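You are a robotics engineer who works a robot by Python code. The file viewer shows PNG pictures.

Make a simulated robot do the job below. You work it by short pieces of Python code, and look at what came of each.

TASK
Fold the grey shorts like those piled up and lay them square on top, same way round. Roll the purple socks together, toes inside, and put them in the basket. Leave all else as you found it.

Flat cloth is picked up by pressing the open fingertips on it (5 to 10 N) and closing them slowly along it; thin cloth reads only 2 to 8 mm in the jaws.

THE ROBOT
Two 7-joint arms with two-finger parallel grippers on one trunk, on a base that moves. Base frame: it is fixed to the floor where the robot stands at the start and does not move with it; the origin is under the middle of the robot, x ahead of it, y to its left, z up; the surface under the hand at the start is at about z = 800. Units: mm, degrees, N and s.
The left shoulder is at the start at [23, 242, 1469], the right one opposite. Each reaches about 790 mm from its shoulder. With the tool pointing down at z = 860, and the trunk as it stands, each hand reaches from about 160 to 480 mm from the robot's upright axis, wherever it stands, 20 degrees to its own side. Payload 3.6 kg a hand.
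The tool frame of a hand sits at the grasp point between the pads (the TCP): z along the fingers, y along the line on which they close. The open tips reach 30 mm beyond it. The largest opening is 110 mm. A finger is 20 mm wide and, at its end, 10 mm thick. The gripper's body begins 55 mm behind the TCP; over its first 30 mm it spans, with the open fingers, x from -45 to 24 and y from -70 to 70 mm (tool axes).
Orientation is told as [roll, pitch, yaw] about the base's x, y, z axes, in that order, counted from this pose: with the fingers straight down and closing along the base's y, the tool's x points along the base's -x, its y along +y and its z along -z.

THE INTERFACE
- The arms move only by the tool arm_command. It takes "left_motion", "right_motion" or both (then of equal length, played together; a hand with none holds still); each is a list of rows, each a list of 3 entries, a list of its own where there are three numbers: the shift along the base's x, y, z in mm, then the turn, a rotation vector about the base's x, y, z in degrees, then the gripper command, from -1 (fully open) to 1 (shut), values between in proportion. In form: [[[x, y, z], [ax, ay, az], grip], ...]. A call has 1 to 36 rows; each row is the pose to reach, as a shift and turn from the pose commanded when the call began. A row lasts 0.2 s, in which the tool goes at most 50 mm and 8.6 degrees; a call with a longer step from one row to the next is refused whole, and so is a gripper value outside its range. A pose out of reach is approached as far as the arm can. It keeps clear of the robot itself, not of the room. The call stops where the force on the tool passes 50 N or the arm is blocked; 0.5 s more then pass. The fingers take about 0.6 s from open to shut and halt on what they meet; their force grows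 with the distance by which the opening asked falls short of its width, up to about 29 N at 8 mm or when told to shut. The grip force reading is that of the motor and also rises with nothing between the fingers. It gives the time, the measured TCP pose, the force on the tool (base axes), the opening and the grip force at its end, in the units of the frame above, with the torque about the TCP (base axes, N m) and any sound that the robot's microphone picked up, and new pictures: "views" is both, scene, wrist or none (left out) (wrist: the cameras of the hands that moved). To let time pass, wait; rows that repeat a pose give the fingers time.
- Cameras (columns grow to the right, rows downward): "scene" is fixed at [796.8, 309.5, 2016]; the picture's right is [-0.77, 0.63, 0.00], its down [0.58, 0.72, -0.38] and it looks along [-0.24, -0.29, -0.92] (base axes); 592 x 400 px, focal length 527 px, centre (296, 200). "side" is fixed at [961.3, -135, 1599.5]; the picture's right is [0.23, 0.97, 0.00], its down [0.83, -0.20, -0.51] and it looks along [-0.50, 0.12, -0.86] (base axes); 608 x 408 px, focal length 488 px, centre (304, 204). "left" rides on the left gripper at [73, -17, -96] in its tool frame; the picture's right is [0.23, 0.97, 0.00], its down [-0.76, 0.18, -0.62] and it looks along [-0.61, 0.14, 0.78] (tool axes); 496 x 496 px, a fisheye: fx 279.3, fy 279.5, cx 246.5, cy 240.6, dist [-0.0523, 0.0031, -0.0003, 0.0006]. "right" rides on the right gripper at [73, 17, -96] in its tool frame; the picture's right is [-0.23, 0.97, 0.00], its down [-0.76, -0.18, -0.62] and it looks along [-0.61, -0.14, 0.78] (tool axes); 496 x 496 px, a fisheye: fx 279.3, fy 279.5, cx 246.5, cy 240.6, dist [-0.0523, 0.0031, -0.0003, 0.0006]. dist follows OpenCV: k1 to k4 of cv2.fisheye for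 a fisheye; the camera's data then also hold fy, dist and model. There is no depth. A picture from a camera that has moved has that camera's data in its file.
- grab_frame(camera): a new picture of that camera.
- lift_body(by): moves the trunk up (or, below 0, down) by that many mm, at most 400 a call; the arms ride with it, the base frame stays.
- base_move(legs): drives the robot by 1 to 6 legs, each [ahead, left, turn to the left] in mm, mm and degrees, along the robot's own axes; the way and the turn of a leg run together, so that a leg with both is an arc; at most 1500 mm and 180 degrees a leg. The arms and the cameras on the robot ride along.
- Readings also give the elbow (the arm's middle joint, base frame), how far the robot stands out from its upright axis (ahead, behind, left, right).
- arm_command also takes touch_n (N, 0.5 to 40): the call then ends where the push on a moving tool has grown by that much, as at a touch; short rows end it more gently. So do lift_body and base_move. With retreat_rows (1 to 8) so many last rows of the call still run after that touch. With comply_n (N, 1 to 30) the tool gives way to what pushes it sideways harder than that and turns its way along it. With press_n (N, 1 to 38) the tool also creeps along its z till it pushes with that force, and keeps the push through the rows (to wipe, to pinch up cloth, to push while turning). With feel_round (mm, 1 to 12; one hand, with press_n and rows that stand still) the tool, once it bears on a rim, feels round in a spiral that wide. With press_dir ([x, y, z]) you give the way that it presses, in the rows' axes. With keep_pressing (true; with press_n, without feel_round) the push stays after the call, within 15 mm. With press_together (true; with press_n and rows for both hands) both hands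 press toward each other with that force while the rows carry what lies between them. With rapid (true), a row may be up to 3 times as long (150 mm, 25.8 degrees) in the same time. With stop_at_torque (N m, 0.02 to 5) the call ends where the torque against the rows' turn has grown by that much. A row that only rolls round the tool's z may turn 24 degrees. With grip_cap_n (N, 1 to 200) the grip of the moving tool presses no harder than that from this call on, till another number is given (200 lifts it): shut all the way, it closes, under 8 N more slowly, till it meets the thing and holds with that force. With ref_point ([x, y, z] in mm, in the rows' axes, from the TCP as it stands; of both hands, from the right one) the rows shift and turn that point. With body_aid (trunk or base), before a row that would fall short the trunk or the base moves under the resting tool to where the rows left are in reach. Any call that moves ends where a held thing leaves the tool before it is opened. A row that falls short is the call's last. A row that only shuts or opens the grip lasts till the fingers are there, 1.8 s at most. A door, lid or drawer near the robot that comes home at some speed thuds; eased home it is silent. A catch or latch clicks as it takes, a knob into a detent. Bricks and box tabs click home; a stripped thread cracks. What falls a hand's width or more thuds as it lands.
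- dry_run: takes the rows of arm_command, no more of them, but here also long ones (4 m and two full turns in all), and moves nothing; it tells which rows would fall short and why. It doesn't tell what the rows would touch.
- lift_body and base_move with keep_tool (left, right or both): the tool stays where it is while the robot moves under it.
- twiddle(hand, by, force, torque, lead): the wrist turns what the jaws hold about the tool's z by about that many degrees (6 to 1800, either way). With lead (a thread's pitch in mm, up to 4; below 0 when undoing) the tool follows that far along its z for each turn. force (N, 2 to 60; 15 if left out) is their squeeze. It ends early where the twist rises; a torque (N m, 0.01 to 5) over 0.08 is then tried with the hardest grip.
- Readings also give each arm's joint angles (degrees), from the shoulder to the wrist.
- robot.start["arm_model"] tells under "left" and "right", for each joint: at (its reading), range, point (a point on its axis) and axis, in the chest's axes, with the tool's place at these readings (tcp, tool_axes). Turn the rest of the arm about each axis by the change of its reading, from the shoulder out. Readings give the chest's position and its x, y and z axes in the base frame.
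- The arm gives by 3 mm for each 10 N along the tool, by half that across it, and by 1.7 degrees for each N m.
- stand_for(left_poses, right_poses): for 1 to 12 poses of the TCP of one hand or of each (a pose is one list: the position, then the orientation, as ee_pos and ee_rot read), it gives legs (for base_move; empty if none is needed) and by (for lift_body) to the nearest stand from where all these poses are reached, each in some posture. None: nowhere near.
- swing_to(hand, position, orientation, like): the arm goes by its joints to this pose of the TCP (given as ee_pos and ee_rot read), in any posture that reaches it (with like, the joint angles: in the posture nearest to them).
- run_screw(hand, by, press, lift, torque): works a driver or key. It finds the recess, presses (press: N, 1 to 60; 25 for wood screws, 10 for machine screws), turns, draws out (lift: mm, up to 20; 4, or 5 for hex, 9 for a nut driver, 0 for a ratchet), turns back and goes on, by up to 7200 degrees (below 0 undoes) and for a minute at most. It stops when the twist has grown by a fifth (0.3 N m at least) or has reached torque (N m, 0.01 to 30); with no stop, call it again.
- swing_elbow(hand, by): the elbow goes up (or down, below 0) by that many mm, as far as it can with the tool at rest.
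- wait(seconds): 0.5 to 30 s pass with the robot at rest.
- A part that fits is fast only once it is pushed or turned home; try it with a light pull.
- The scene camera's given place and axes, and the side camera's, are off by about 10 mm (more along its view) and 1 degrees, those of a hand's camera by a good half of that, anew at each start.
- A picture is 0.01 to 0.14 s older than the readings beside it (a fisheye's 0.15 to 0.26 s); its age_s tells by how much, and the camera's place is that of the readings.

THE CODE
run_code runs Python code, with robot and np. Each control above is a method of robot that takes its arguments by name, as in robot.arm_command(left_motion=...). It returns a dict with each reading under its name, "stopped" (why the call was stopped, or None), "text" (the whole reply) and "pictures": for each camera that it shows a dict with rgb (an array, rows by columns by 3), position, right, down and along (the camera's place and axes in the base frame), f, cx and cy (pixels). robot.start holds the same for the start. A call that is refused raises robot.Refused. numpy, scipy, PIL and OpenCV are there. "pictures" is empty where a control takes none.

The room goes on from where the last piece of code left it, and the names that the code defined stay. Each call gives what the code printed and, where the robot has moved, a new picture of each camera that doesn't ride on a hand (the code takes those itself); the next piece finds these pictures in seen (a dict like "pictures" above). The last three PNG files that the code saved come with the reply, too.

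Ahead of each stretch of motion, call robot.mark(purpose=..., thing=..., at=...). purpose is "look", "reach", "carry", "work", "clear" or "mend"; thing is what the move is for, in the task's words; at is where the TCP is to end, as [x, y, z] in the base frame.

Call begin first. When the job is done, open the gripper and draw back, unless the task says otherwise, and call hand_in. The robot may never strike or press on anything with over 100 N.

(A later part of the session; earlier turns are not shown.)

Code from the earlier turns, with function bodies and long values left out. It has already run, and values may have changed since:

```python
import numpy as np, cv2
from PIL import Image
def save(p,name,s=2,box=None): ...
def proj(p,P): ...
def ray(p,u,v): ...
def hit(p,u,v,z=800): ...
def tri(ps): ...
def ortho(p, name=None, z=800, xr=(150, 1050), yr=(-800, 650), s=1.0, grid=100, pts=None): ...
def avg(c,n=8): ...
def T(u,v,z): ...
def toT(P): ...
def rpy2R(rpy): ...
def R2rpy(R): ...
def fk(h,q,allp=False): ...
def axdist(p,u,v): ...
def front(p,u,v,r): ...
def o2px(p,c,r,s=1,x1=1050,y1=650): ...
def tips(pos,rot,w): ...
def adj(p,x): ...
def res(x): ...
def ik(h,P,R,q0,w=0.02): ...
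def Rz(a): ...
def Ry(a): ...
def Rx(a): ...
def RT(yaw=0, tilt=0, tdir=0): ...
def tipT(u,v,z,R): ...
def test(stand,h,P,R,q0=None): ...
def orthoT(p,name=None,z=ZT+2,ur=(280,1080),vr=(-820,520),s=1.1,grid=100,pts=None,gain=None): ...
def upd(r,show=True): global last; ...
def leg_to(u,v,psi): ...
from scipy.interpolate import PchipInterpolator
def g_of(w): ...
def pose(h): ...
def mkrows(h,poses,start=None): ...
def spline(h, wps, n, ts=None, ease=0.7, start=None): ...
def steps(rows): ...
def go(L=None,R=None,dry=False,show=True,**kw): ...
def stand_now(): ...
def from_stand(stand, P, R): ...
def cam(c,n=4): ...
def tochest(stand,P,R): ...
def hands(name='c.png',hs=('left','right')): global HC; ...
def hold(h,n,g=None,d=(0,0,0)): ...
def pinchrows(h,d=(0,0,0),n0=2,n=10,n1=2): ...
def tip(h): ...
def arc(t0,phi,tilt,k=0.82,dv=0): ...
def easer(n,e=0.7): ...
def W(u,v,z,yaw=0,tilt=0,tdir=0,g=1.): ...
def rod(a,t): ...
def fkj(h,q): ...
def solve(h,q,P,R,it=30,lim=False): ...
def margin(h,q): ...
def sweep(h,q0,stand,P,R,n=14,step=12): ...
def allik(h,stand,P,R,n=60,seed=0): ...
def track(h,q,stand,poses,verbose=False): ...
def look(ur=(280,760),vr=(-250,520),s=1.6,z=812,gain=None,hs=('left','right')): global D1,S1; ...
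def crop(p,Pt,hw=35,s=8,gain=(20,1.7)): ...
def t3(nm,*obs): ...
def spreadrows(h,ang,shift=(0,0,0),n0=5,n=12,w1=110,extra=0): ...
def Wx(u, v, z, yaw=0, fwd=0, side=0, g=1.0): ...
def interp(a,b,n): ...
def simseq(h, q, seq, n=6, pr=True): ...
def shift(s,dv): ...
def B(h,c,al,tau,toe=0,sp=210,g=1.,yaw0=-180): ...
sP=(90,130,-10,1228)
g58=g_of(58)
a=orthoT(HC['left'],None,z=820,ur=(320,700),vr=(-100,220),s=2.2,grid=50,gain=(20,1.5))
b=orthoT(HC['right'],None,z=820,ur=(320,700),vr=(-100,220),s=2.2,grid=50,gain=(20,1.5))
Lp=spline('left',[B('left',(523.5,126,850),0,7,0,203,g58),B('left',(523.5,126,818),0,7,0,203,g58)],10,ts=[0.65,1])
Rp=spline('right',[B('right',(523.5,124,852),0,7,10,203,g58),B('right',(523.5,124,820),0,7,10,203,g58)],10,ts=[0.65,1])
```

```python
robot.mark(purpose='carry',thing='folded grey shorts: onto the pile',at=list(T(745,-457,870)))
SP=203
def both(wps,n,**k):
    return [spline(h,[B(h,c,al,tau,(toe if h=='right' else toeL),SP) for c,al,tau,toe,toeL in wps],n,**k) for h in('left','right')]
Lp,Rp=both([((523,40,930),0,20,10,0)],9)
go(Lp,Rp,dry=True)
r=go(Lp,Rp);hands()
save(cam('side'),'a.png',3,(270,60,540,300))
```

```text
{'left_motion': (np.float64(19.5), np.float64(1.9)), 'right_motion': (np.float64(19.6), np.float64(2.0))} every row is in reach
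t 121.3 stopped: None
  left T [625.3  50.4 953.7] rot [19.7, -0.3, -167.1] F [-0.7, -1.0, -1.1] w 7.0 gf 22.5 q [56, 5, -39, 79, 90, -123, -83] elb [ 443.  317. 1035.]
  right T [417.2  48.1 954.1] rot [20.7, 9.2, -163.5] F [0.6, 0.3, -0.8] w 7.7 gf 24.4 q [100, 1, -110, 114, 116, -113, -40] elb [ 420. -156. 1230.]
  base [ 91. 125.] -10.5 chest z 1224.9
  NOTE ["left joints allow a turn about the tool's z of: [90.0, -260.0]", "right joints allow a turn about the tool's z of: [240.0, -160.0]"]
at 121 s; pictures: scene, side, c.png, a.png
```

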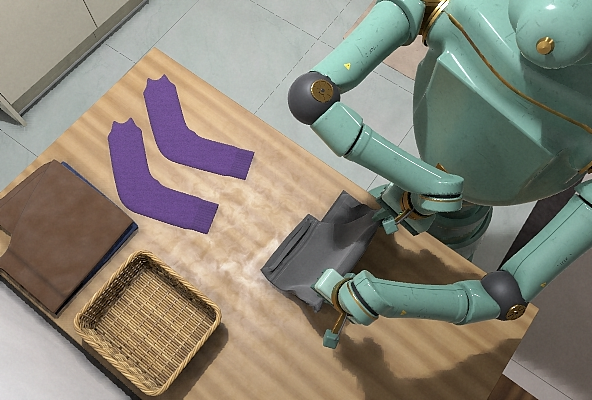

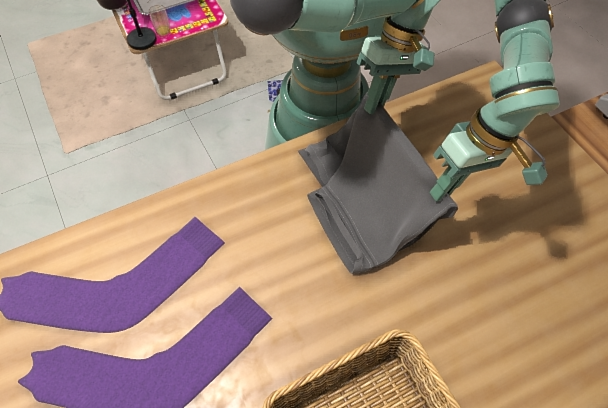

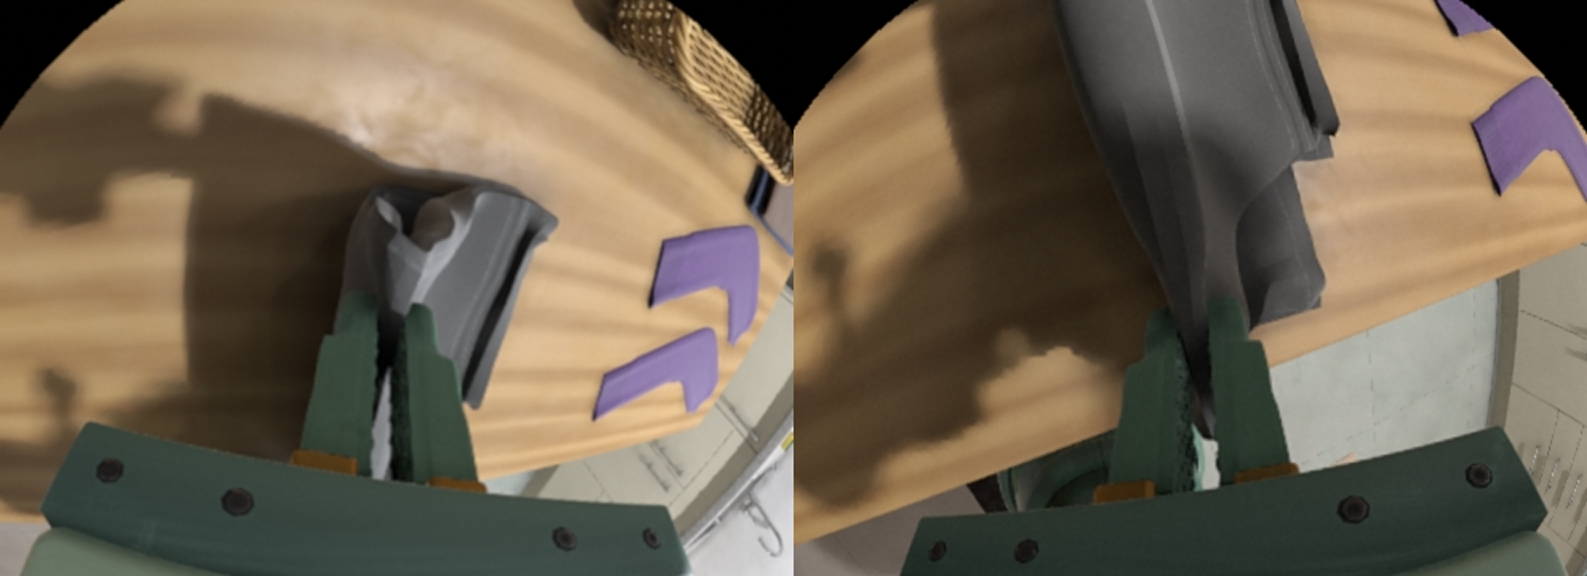

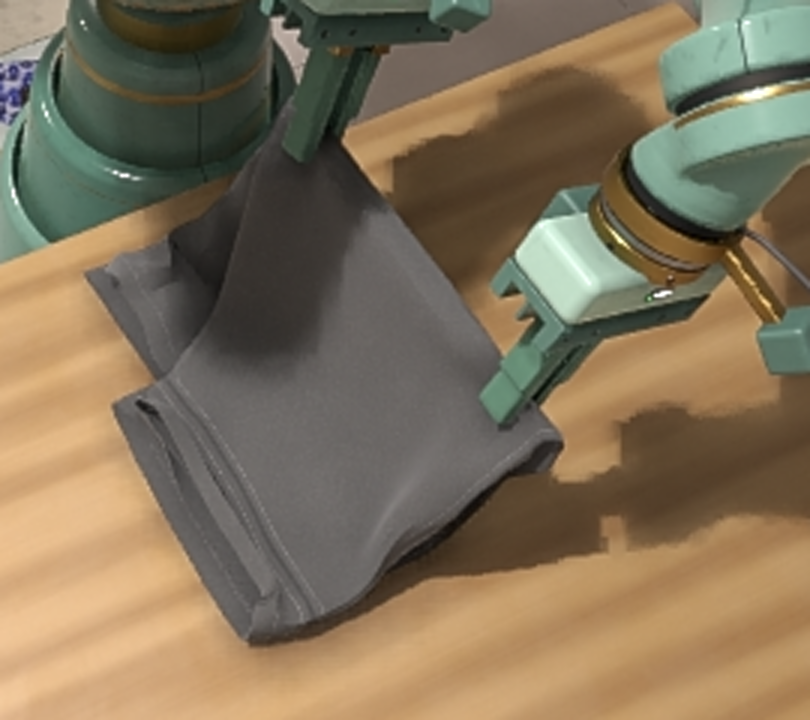

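```python
Lp,Rp=both([((528,-15,1030),3,30,10,0),((565,-25,1100),35,45,7,0),((625,-5,1122),88,62,3,0)],28,ts=[0.24,0.55,1],ease=0.5)
go(Lp,Rp,dry=True)
```

```text
{'left_motion': (np.float64(15.7), np.float64(6.1)), 'right_motion': (np.float64(16.1), np.float64(5.8))} every row is in reach
at 121 s; pictures: scene, side
```

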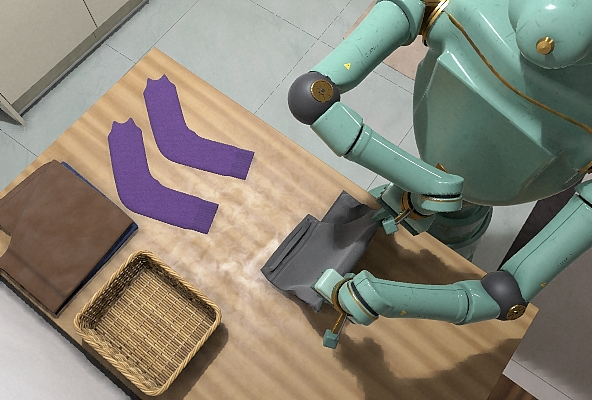

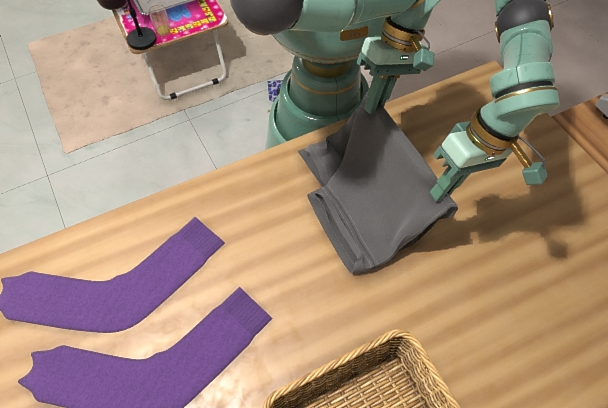

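```python
def bpath(keys,n,ts,ease=0.5):
    K=np.array(keys,float);f=PchipInterpolator(np.r_[0,ts],K);S=easer(n,ease);out=[[],[]]
    for s in S:
        k=f(s)
        out[0].append(B('left',k[:3],k[3],k[4],k[6],SP));out[1].append(B('right',k[:3],k[3],k[4],k[5],SP))
    return out
Lp,Rp=bpath([(523,40,930,0,20,10,0),(528,-15,1030,3,30,10,0),(565,-25,1100,35,45,7,0),(625,-5,1122,88,62,3,0)],26,[0.24,0.55,1])
go(Lp,Rp,dry=True)
r=go(Lp,Rp);hands()
```

```text
{'left_motion': (np.float64(16.3), np.float64(6.6)), 'right_motion': (np.float64(17.5), np.float64(6.3))} every row is in reach
t 127.0 stopped: None
  left T [ 602.1   96.4 1135.8] rot [61.9, 0.0, -78.6] F [-0.1, -1.1, -1.4] w 7.0 gf 21.7 q [47, -3, -42, 121, 32, -142, 2] elb [402. 279. 999.]
  right T [ 594.8 -107.6 1135.9] rot [61.8, 1.2, -76.4] F [0.0, 0.3, -1.7] w 7.0 gf 22.5 q [88, 47, -79, 127, 56, -89, -170] elb [ 299. -369. 1191.]
  base [ 91. 125.] -10.5 chest z 1224.9
  NOTE ["left joints allow a turn about the tool's z of: [230.0, -60.0]", "right joints allow a turn about the tool's z of: [320.0, -40.0]"]
at 128 s; pictures: scene, side, c.png
```

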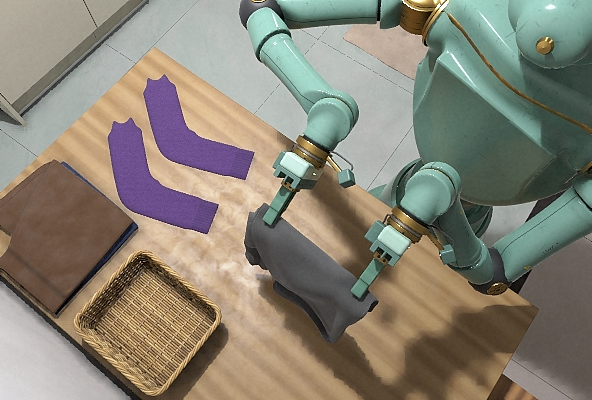

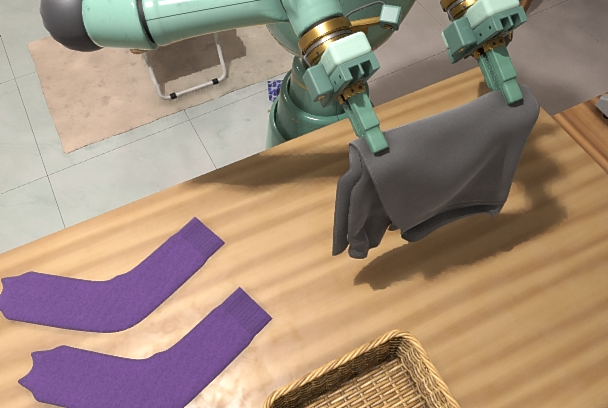

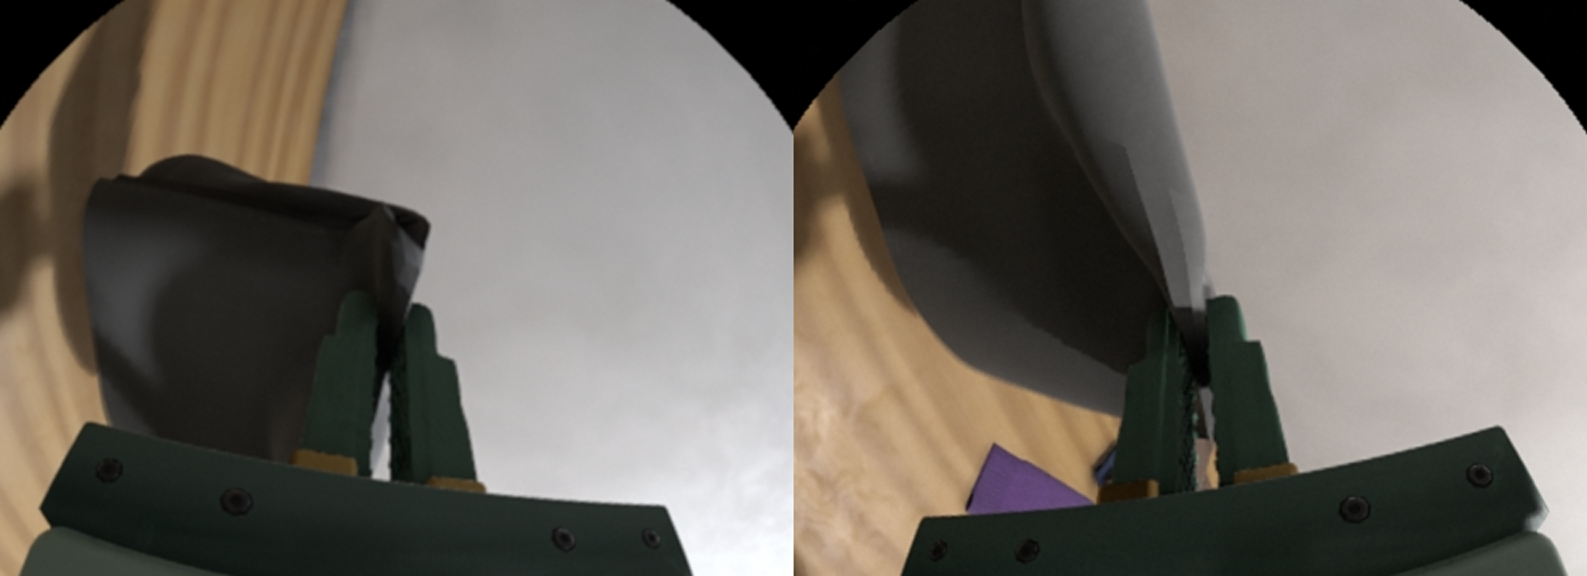

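```python
S1=cam('scene',10);D1=cam('side',10)
Image.fromarray(np.hstack([crop(S1,(640,-10,1010),90,4),crop(D1,(640,-10,1050),120,3)])).save('a.png')
print(tip('left'),tip('right'))
```

```text
[ 628.57945056   95.65165295 1121.66964356] [ 621.22433668 -107.08251411 1121.7265862 ]
at 133 s; pictures: a.png
```

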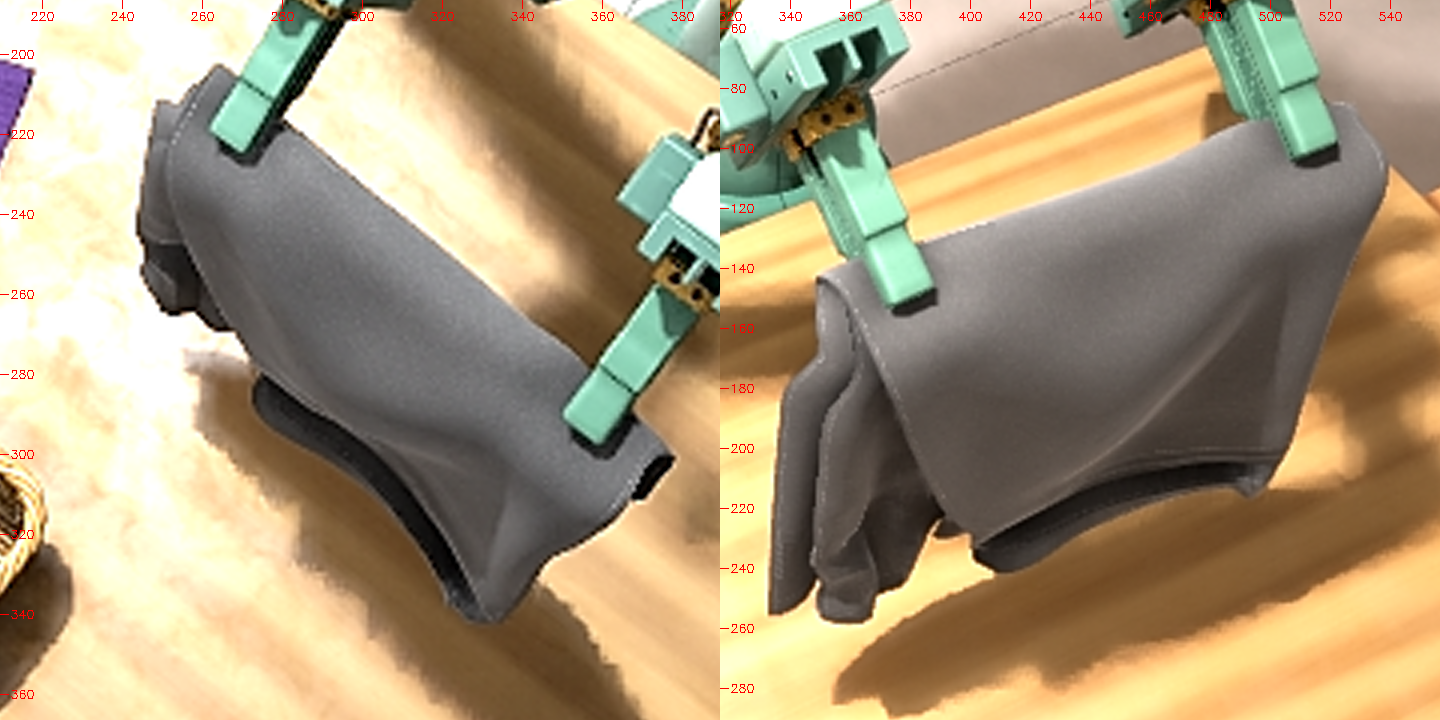

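```python
t3('waist outer corner',(S1,273,286),(D1,402,236))
t3('waist crease corner',(S1,326,341),(D1,493,215))
t3('hem corner upper',(S1,246,256),(D1,350,254))
t3('hem corner lower',(S1,249,212),(D1,334,254))
t3('fold R corner',(S1,265,203),(D1,350,143))
t3('fold L corner',(S1,377,301),(D1,522,85))
t3('R finger tip',(S1,267,222),(D1,381,150))
t3('L finger tip',(S1,355,294),(D1,515,101))
print(leg_to(188,-420,-8))
```

```text
waist outer corner [668. -56. 936.] [5.4 5.4]
waist crease corner [693.  97. 928.] [1. 1.]
hem corner upper [ 655. -142.  931.] [2.7 2.7]
hem corner lower [ 619. -178.  964.] [33.8 33.8]
fold R corner [ 593. -129. 1127.] [0.4 0.4]
fold L corner [ 611.  129. 1123.] [4.1 4.1]
R finger tip [ 621. -102. 1130.] [0.2 0.2]
L finger tip [ 630.   94. 1131.] [0.1 0.1]
[183.13000262959235, -522.7758281297351, 2.4999999999999996]
at 133 s; pictures: none, as the robot has not moved
```

```python
r=upd(robot.base_move(legs=[leg_to(188,-420,-8)]))
print([l for l in r['text'].split('\n')[-3:]]);print(tip('left'),tip('right'))
def bstate():
    tl,tr=tip('left'),tip('right');c=(tl+tr)/2;al=np.degrees(np.arctan2(tl[1]-tr[1],tl[0]-tr[0]))
    return c,al
c,al=bstate();print(c,al)
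keys=[(*c,al,62,3,0),(900,-558,1105,91,66,0,0),(945,-558,1045,91,66,0,0)]
Lp,Rp=bpath(keys,14,[0.65,1],0.8)
go(Lp,Rp,dry=True)
```

```text
t 136.3 stopped: None
  left T [ 700.3 -420.4 1135.8] rot [61.9, 0.0, -76.1] F [-0.2, -0.8, -1.5] w 7.0 gf 21.8 q [47, -3, -42, 121, 32, -142, 2] elb [ 491. -248.  999.]
  right T [ 702.1 -624.1 1135.8] rot [61.8, 1.2, -73.8] F [0.1, 0.5, -1.8] w 7.0 gf 22.4 q [88, 47, -79, 127, 56, -89, -170] elb [ 418. -898. 1191.]
  base [ 185. -415.] -7.8 chest z 1224.6
['stands out: [570.0, 330.0, 300.0, 510.0]', 'chest position: [319.2, -355.2, 1224.6]', 'chest axes: [[0.9891, 0.0912, -0.1159], [-0.0919, 0.9958, -0.0006], [0.1154, 0.0112, 0.9933]]']
[ 726.71126299 -419.98234384 1121.66964356] [ 728.50828309 -622.35208896 1121.6265862 ]
[ 727.60977304 -521.1672164  1121.64811488] 90.50876657179208
{'left_motion': (np.float64(26.0), np.float64(0.7)), 'right_motion': (np.float64(26.2), np.float64(0.8))} every row is in reach
at 137 s; pictures: scene, side
```

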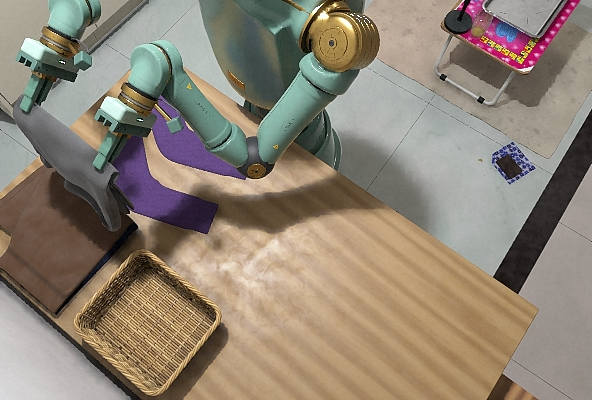

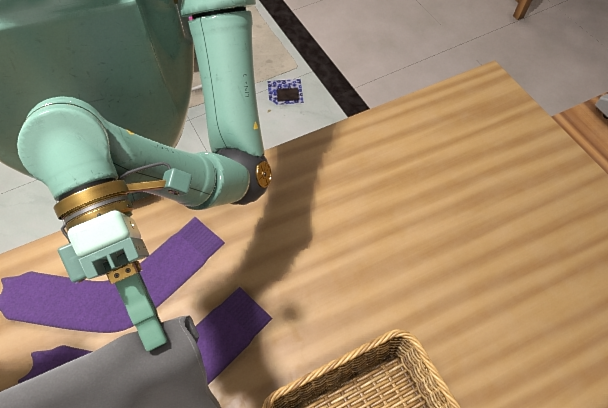

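```python
lay=[(945,-558,1045,91,66,0,0),(925,-558,1020,91,66,0,0),(878,-558,982,91,63,0,0),(825,-558,925,91,58,0,0),(786,-558,878,91,53,0,0),(768,-558,850,91,50,0,0)]
L2_,R2_=bpath(lay,18,[0.12,0.35,0.63,0.87,1],0.5)
go(Lp+L2_,Rp+R2_,dry=True)
r=go(Lp,Rp)
HC={h:cam(h,2) for h in('left','right')}
Image.fromarray(np.hstack([HC['left']['rgb'],HC['right']['rgb']]).astype(np.uint8)).resize((1587,794)).save('c.png')
S1=cam('scene',2);save(S1,'a.png',4,(0,120,200,360))
```

```text
{'left_motion': (np.float64(26.0), np.float64(1.3)), 'right_motion': (np.float64(26.2), np.float64(1.3))} every row is in reach
t 143.7 stopped: None
  left T [ 915.7 -457.7 1056.8] rot [65.9, 0.1, -75.8] F [0.0, -1.4, -1.4] w 7.0 gf 22.6 q [71, 2, -59, 62, 17, -79, -2] elb [ 566. -233. 1098.]
  right T [ 919.3 -661.1 1057.5] rot [66.0, 0.0, -75.9] F [0.1, 0.3, -1.8] w 7.0 gf 22.3 q [105, 19, -124, 66, 34, -32, -163] elb [ 505. -781. 1247.]
  base [ 185. -415.] -7.8 chest z 1224.0
  NOTE ["left joints allow a turn about the tool's z of: [210.0, -210.0]", "right joints allow a turn about the tool's z of: [360.0, -30.0]"]
at 145 s; pictures: scene, side, c.png, a.png
```

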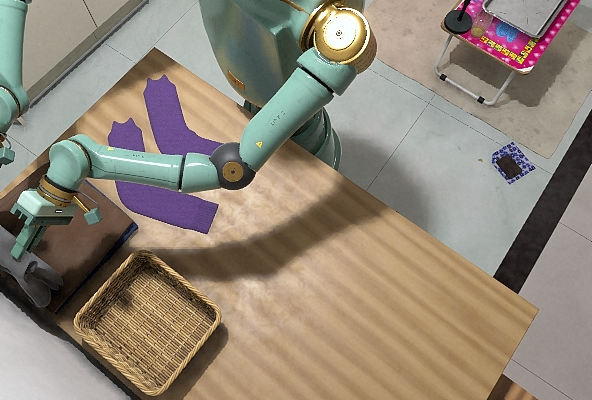

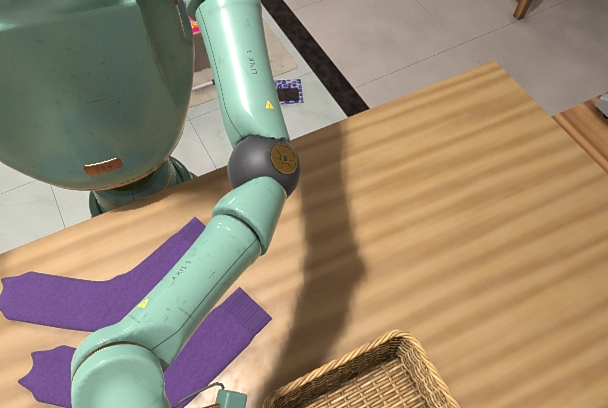

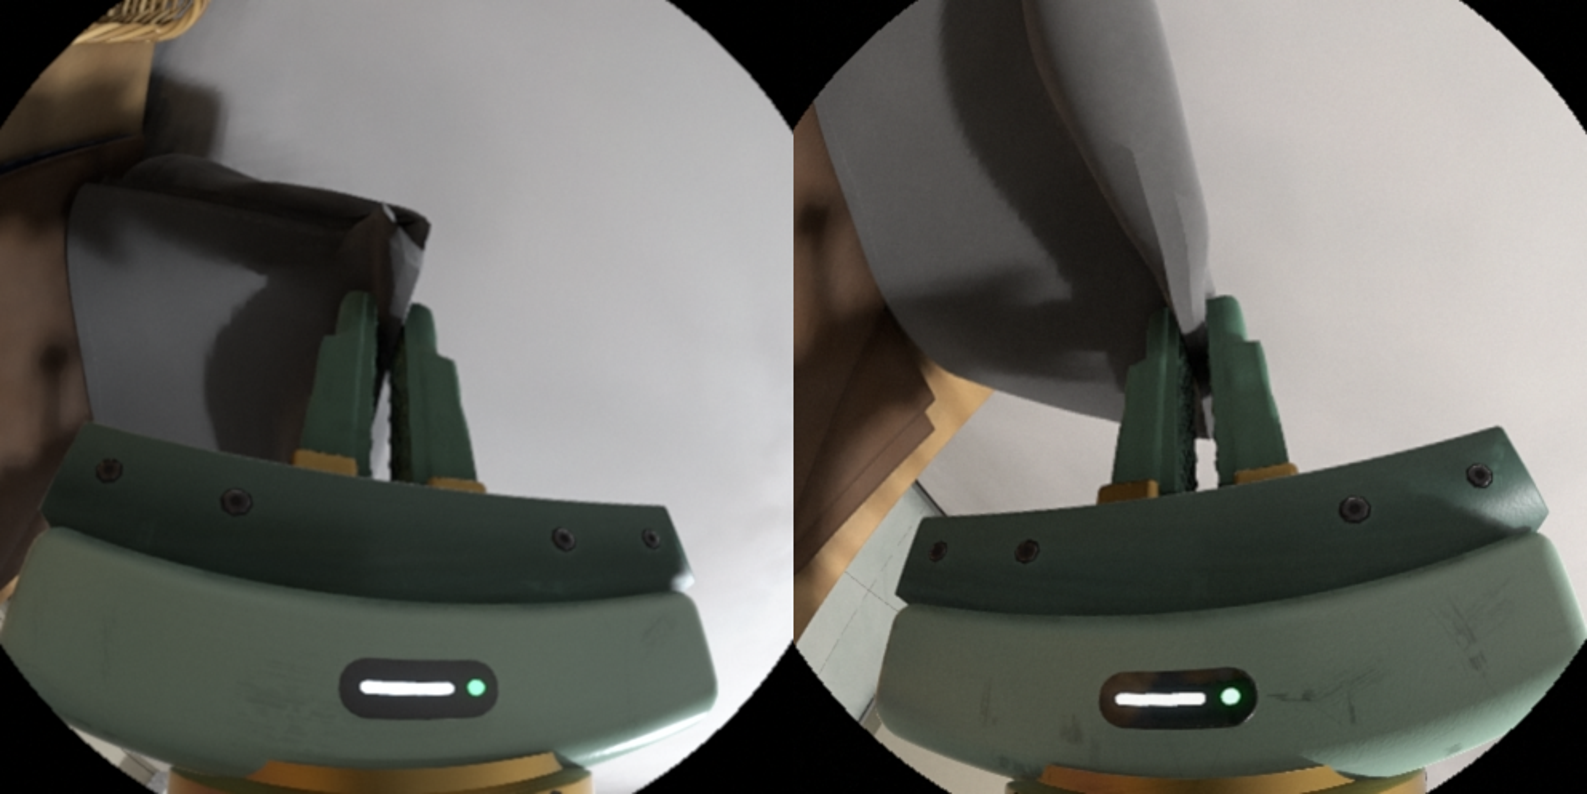

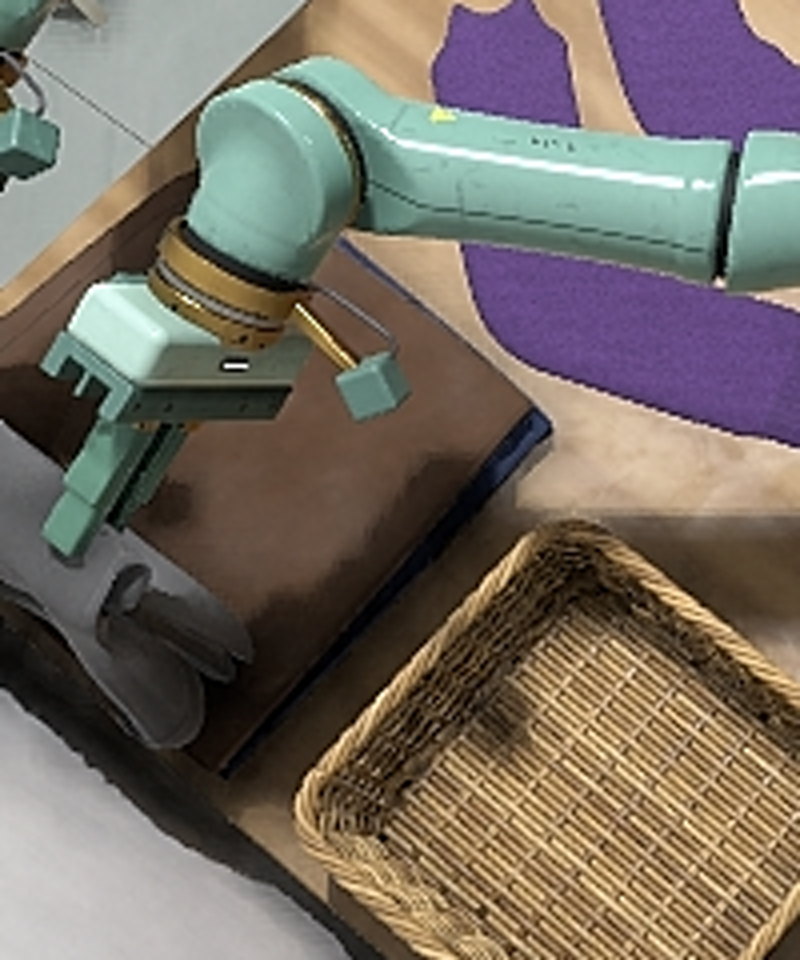

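```python
print(np.round(toT(hit(S1,40,306,850))),np.round(toT(hit(S1,61,285,870))))
lay1=[(945,-558,1045,91,66,0,0),(925,-556,1018,91,66,0,0),(878,-555,980,91,63,0,0),(835,-556,935,91,59,0,0)]
Lp,Rp=bpath(lay1,12,[0.2,0.6,1],0.5)
r=go(Lp,Rp)
def pilelook():
    global S1,HC
    HC={h:cam(h,2) for h in('left','right')}
    Image.fromarray(np.hstack([HC['left']['rgb'],HC['right']['rgb']]).astype(np.uint8)).resize((1587,794)).save('c.png')
    S1=cam('scene',3);save(np.clip((S1['rgb']-15)*1.4,0,255),'a.png',4,(0,120,200,360))
pilelook()
```

```text
[1005. -443.  850.] [ 943. -432.  870.]
t 148.5 stopped: None
  left T [ 807.4 -454.9  950.6] rot [59.3, 0.2, -76.0] F [0.3, -0.8, -0.6] w 6.7 gf 22.2 q [52, 7, -60, 84, 15, -93, 6] elb [ 514. -201. 1013.]
  right T [ 810.6 -657.5  950.9] rot [59.0, 0.0, -76.0] F [0.3, 0.3, -1.2] w 7.0 gf 22.3 q [96, 30, -122, 90, 25, -51, -150] elb [ 477. -835. 1205.]
  base [ 185. -415.] -7.8 chest z 1225.2
  NOTE ["left joints allow a turn about the tool's z of: [230.0, -120.0]", "right joints allow a turn about the tool's z of: [340.0, -40.0]"]
at 149 s; pictures: scene, side, c.png, a.png
```

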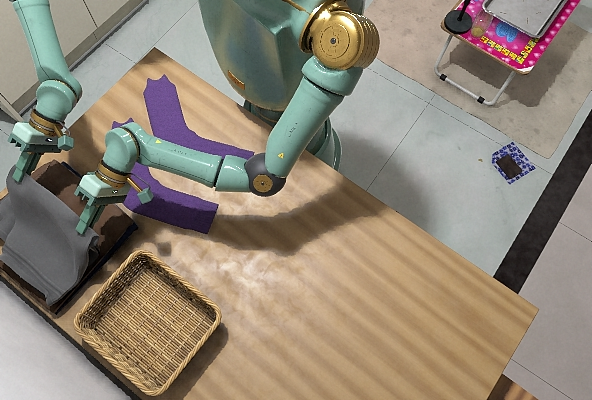

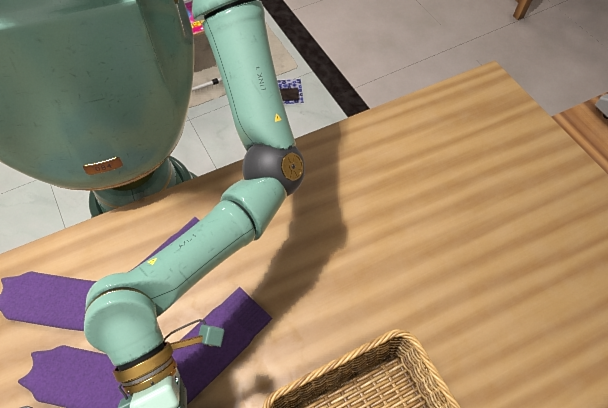

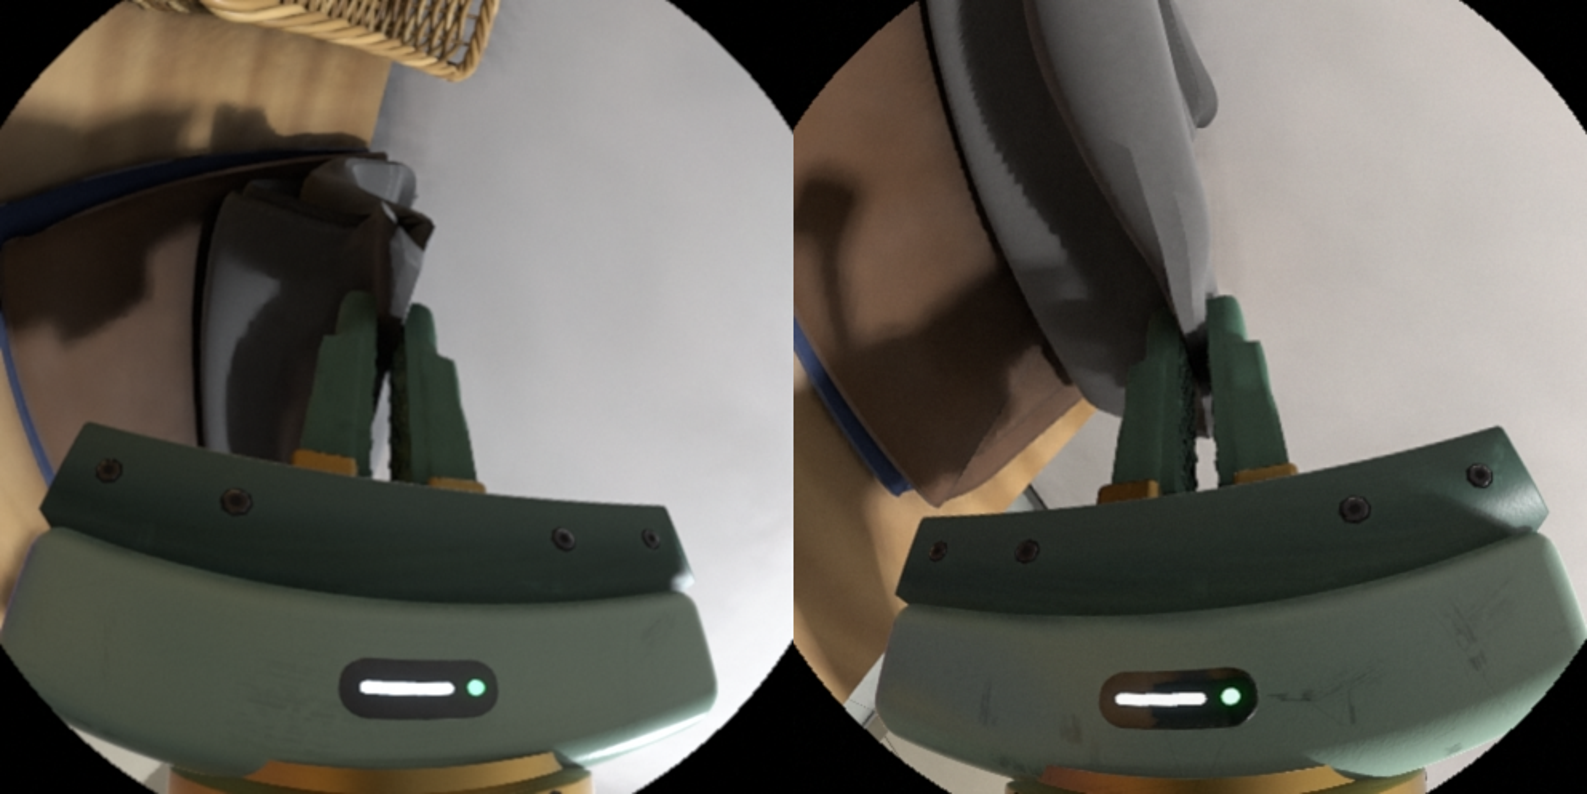

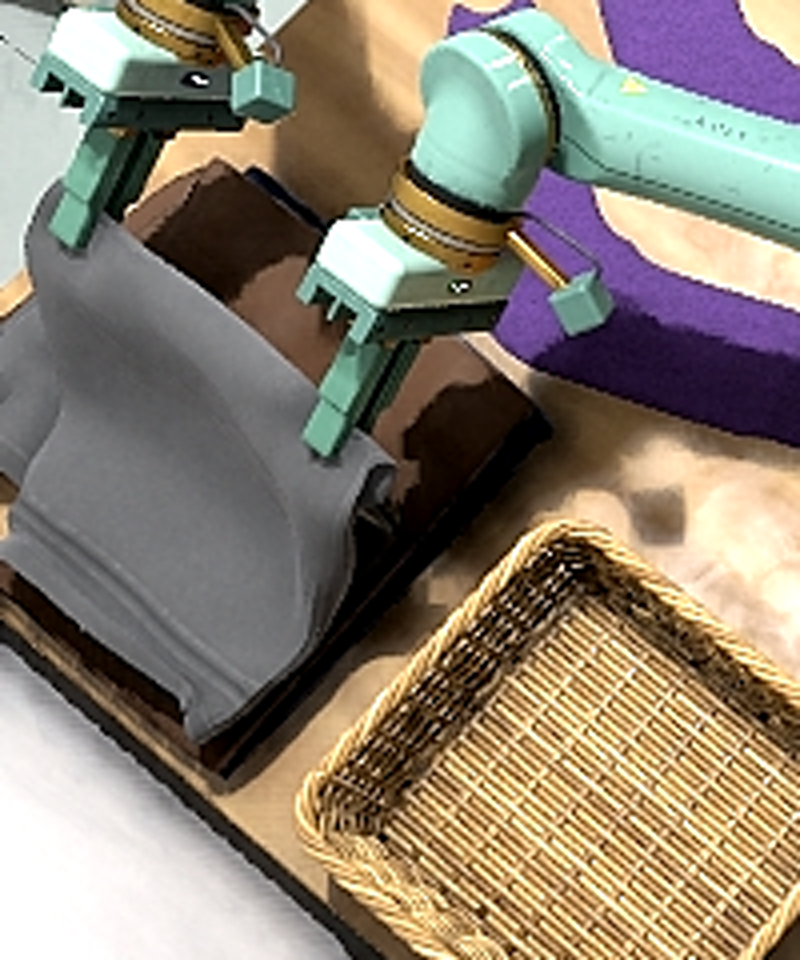

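```python
lay2=[(835,-556,935,91,59,0,0),(796,-557,888,91,57,0,0),(771,-557,853,91,55,0,0)]
Lp,Rp=bpath(lay2,10,[0.55,1],0.6)
r=go(Lp,Rp);pilelook()
orthoT(S1,'b.png',z=842,ur=(660,1060),vr=(-790,-340),s=2.4,grid=50,gain=(15,1.5),pts=[(738,-432),(998,-423),(738,-699),(930,-722)])
```

```text
t 151.1 stopped: None
  left T [ 744.  -456.   871.6] rot [54.9, -0.4, -75.6] F [-0.3, -1.2, 1.8] w 6.7 gf 22.0 q [42, 8, -64, 86, 11, -94, 13] elb [ 475. -192.  976.]
  right T [ 747.8 -659.   871.2] rot [55.0, 0.1, -75.6] F [0.3, 0.6, 1.1] w 7.0 gf 22.1 q [87, 34, -123, 96, 17, -56, -144] elb [ 460. -848. 1160.]
  base [ 185. -415.] -7.8 chest z 1224.7
  NOTE ["left joints allow a turn about the tool's z of: [240.0, -110.0]", "right joints allow a turn about the tool's z of: [320.0, -50.0]"]
at 151 s; pictures: scene, side, c.png, a.png, b.png
```

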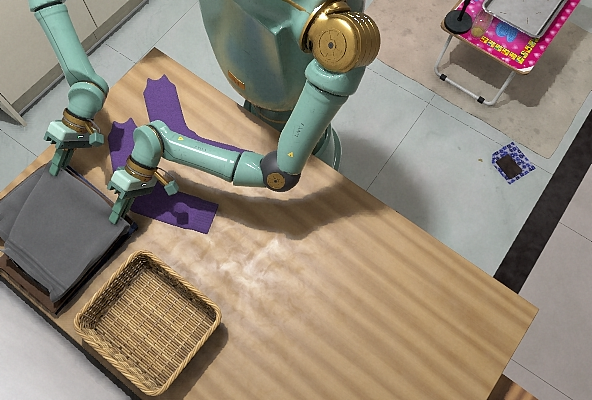

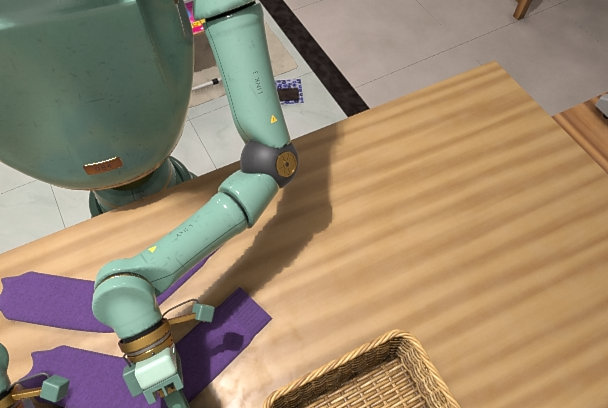

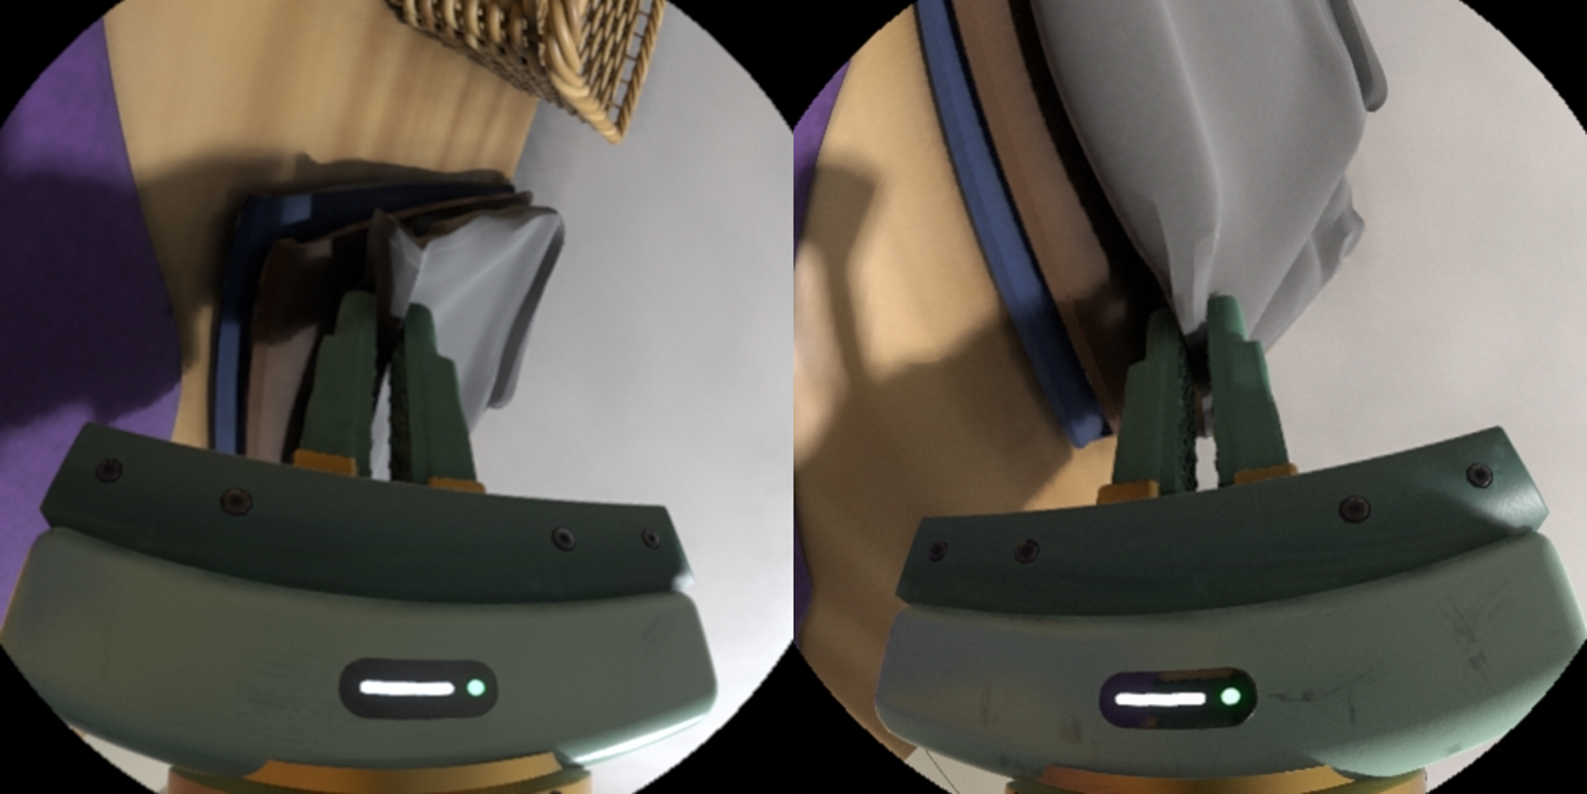

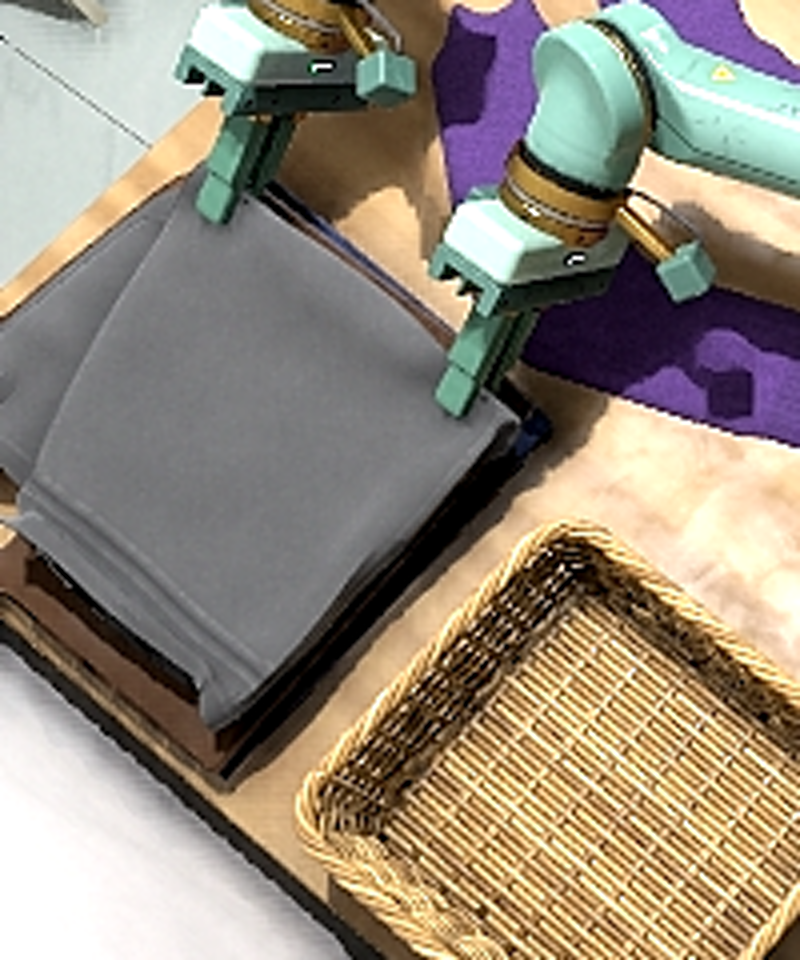

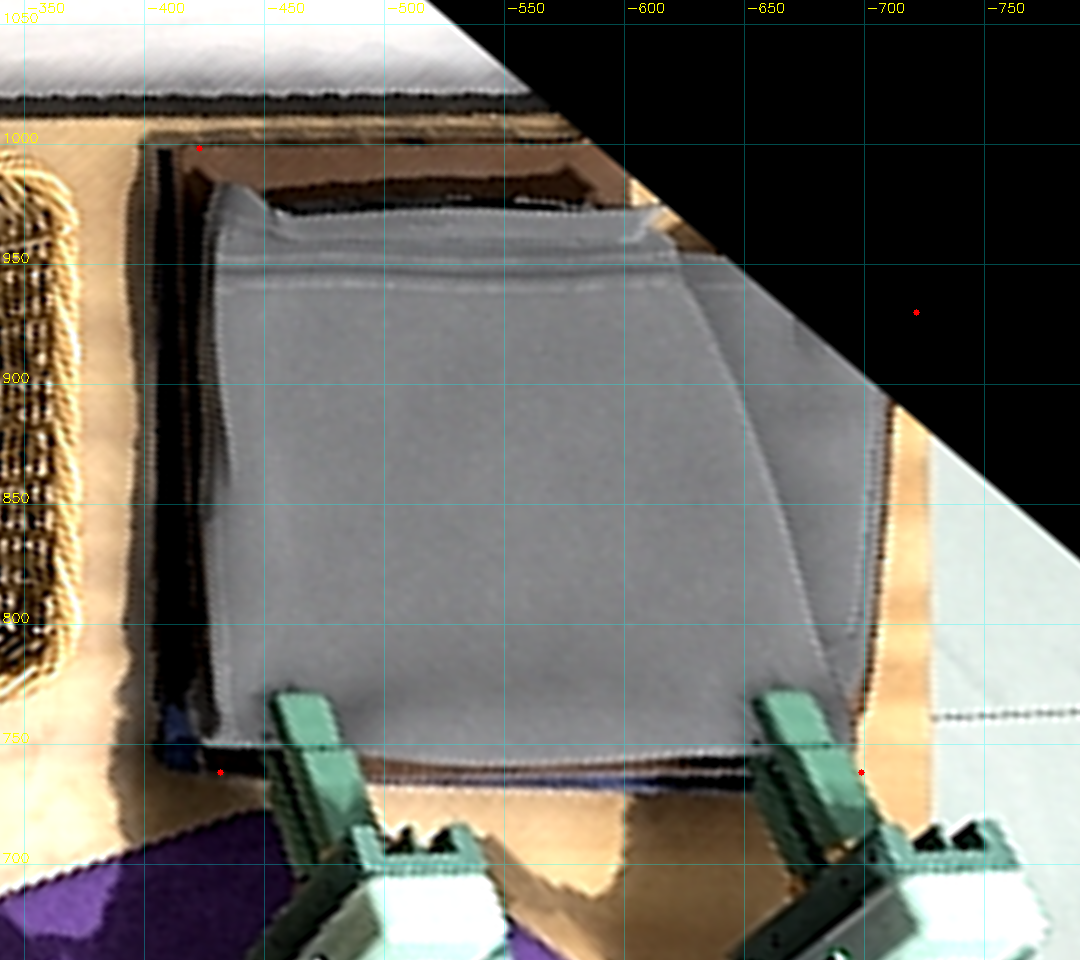

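```python
robot.mark(purpose='clear',thing='grey shorts on the pile',at=list(T(640,-457,950)))
g30=g_of(32)
def rel(h,wps,n,ts,ease=0.3):
    P,R=pose(h);return spline(h,[(P+T(*d),R,g) for d,g in wps],n,ts=ts,ease=ease)
w=[((6,0,11),g30),((-42,0,14),g30),((-85,0,60),g30)]
Lp=rel('left',w,13,[0.35,0.72,1]);Rp=rel('right',w,13,[0.35,0.72,1])
go(Lp,Rp,dry=True)
r=go(Lp,Rp);pilelook()
orthoT(S1,'b.png',z=845,ur=(660,1060),vr=(-790,-340),s=2.4,grid=50,gain=(15,1.5),pts=[(738,-432),(998,-423),(738,-699),(930,-722)])
```

```text
{'left_motion': (np.float64(18.0), np.float64(0.0)), 'right_motion': (np.float64(18.0), np.float64(0.0))} every row is in reach
t 155.2 stopped: None
  left T [ 659.3 -456.   931. ] rot [54.8, -0.4, -75.7] F [-0.1, -0.6, -0.2] w 32.0 gf 0.0 q [32, 6, -60, 108, 12, -116, 12] elb [ 428. -195.  946.]
  right T [ 662.9 -658.6  929.8] rot [55.0, -0.1, -76.0] F [0.3, 0.0, -0.6] w 32.0 gf 0.0 q [91, 45, -123, 122, 23, -74, -142] elb [ 421. -896. 1186.]
  base [ 185. -415.] -7.8 chest z 1225.3
  NOTE ["left joints allow a turn about the tool's z of: [260.0, -80.0]", "right joints allow a turn about the tool's z of: [360.0, -50.0]"]
at 155 s; pictures: scene, side, c.png, a.png, b.png
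```

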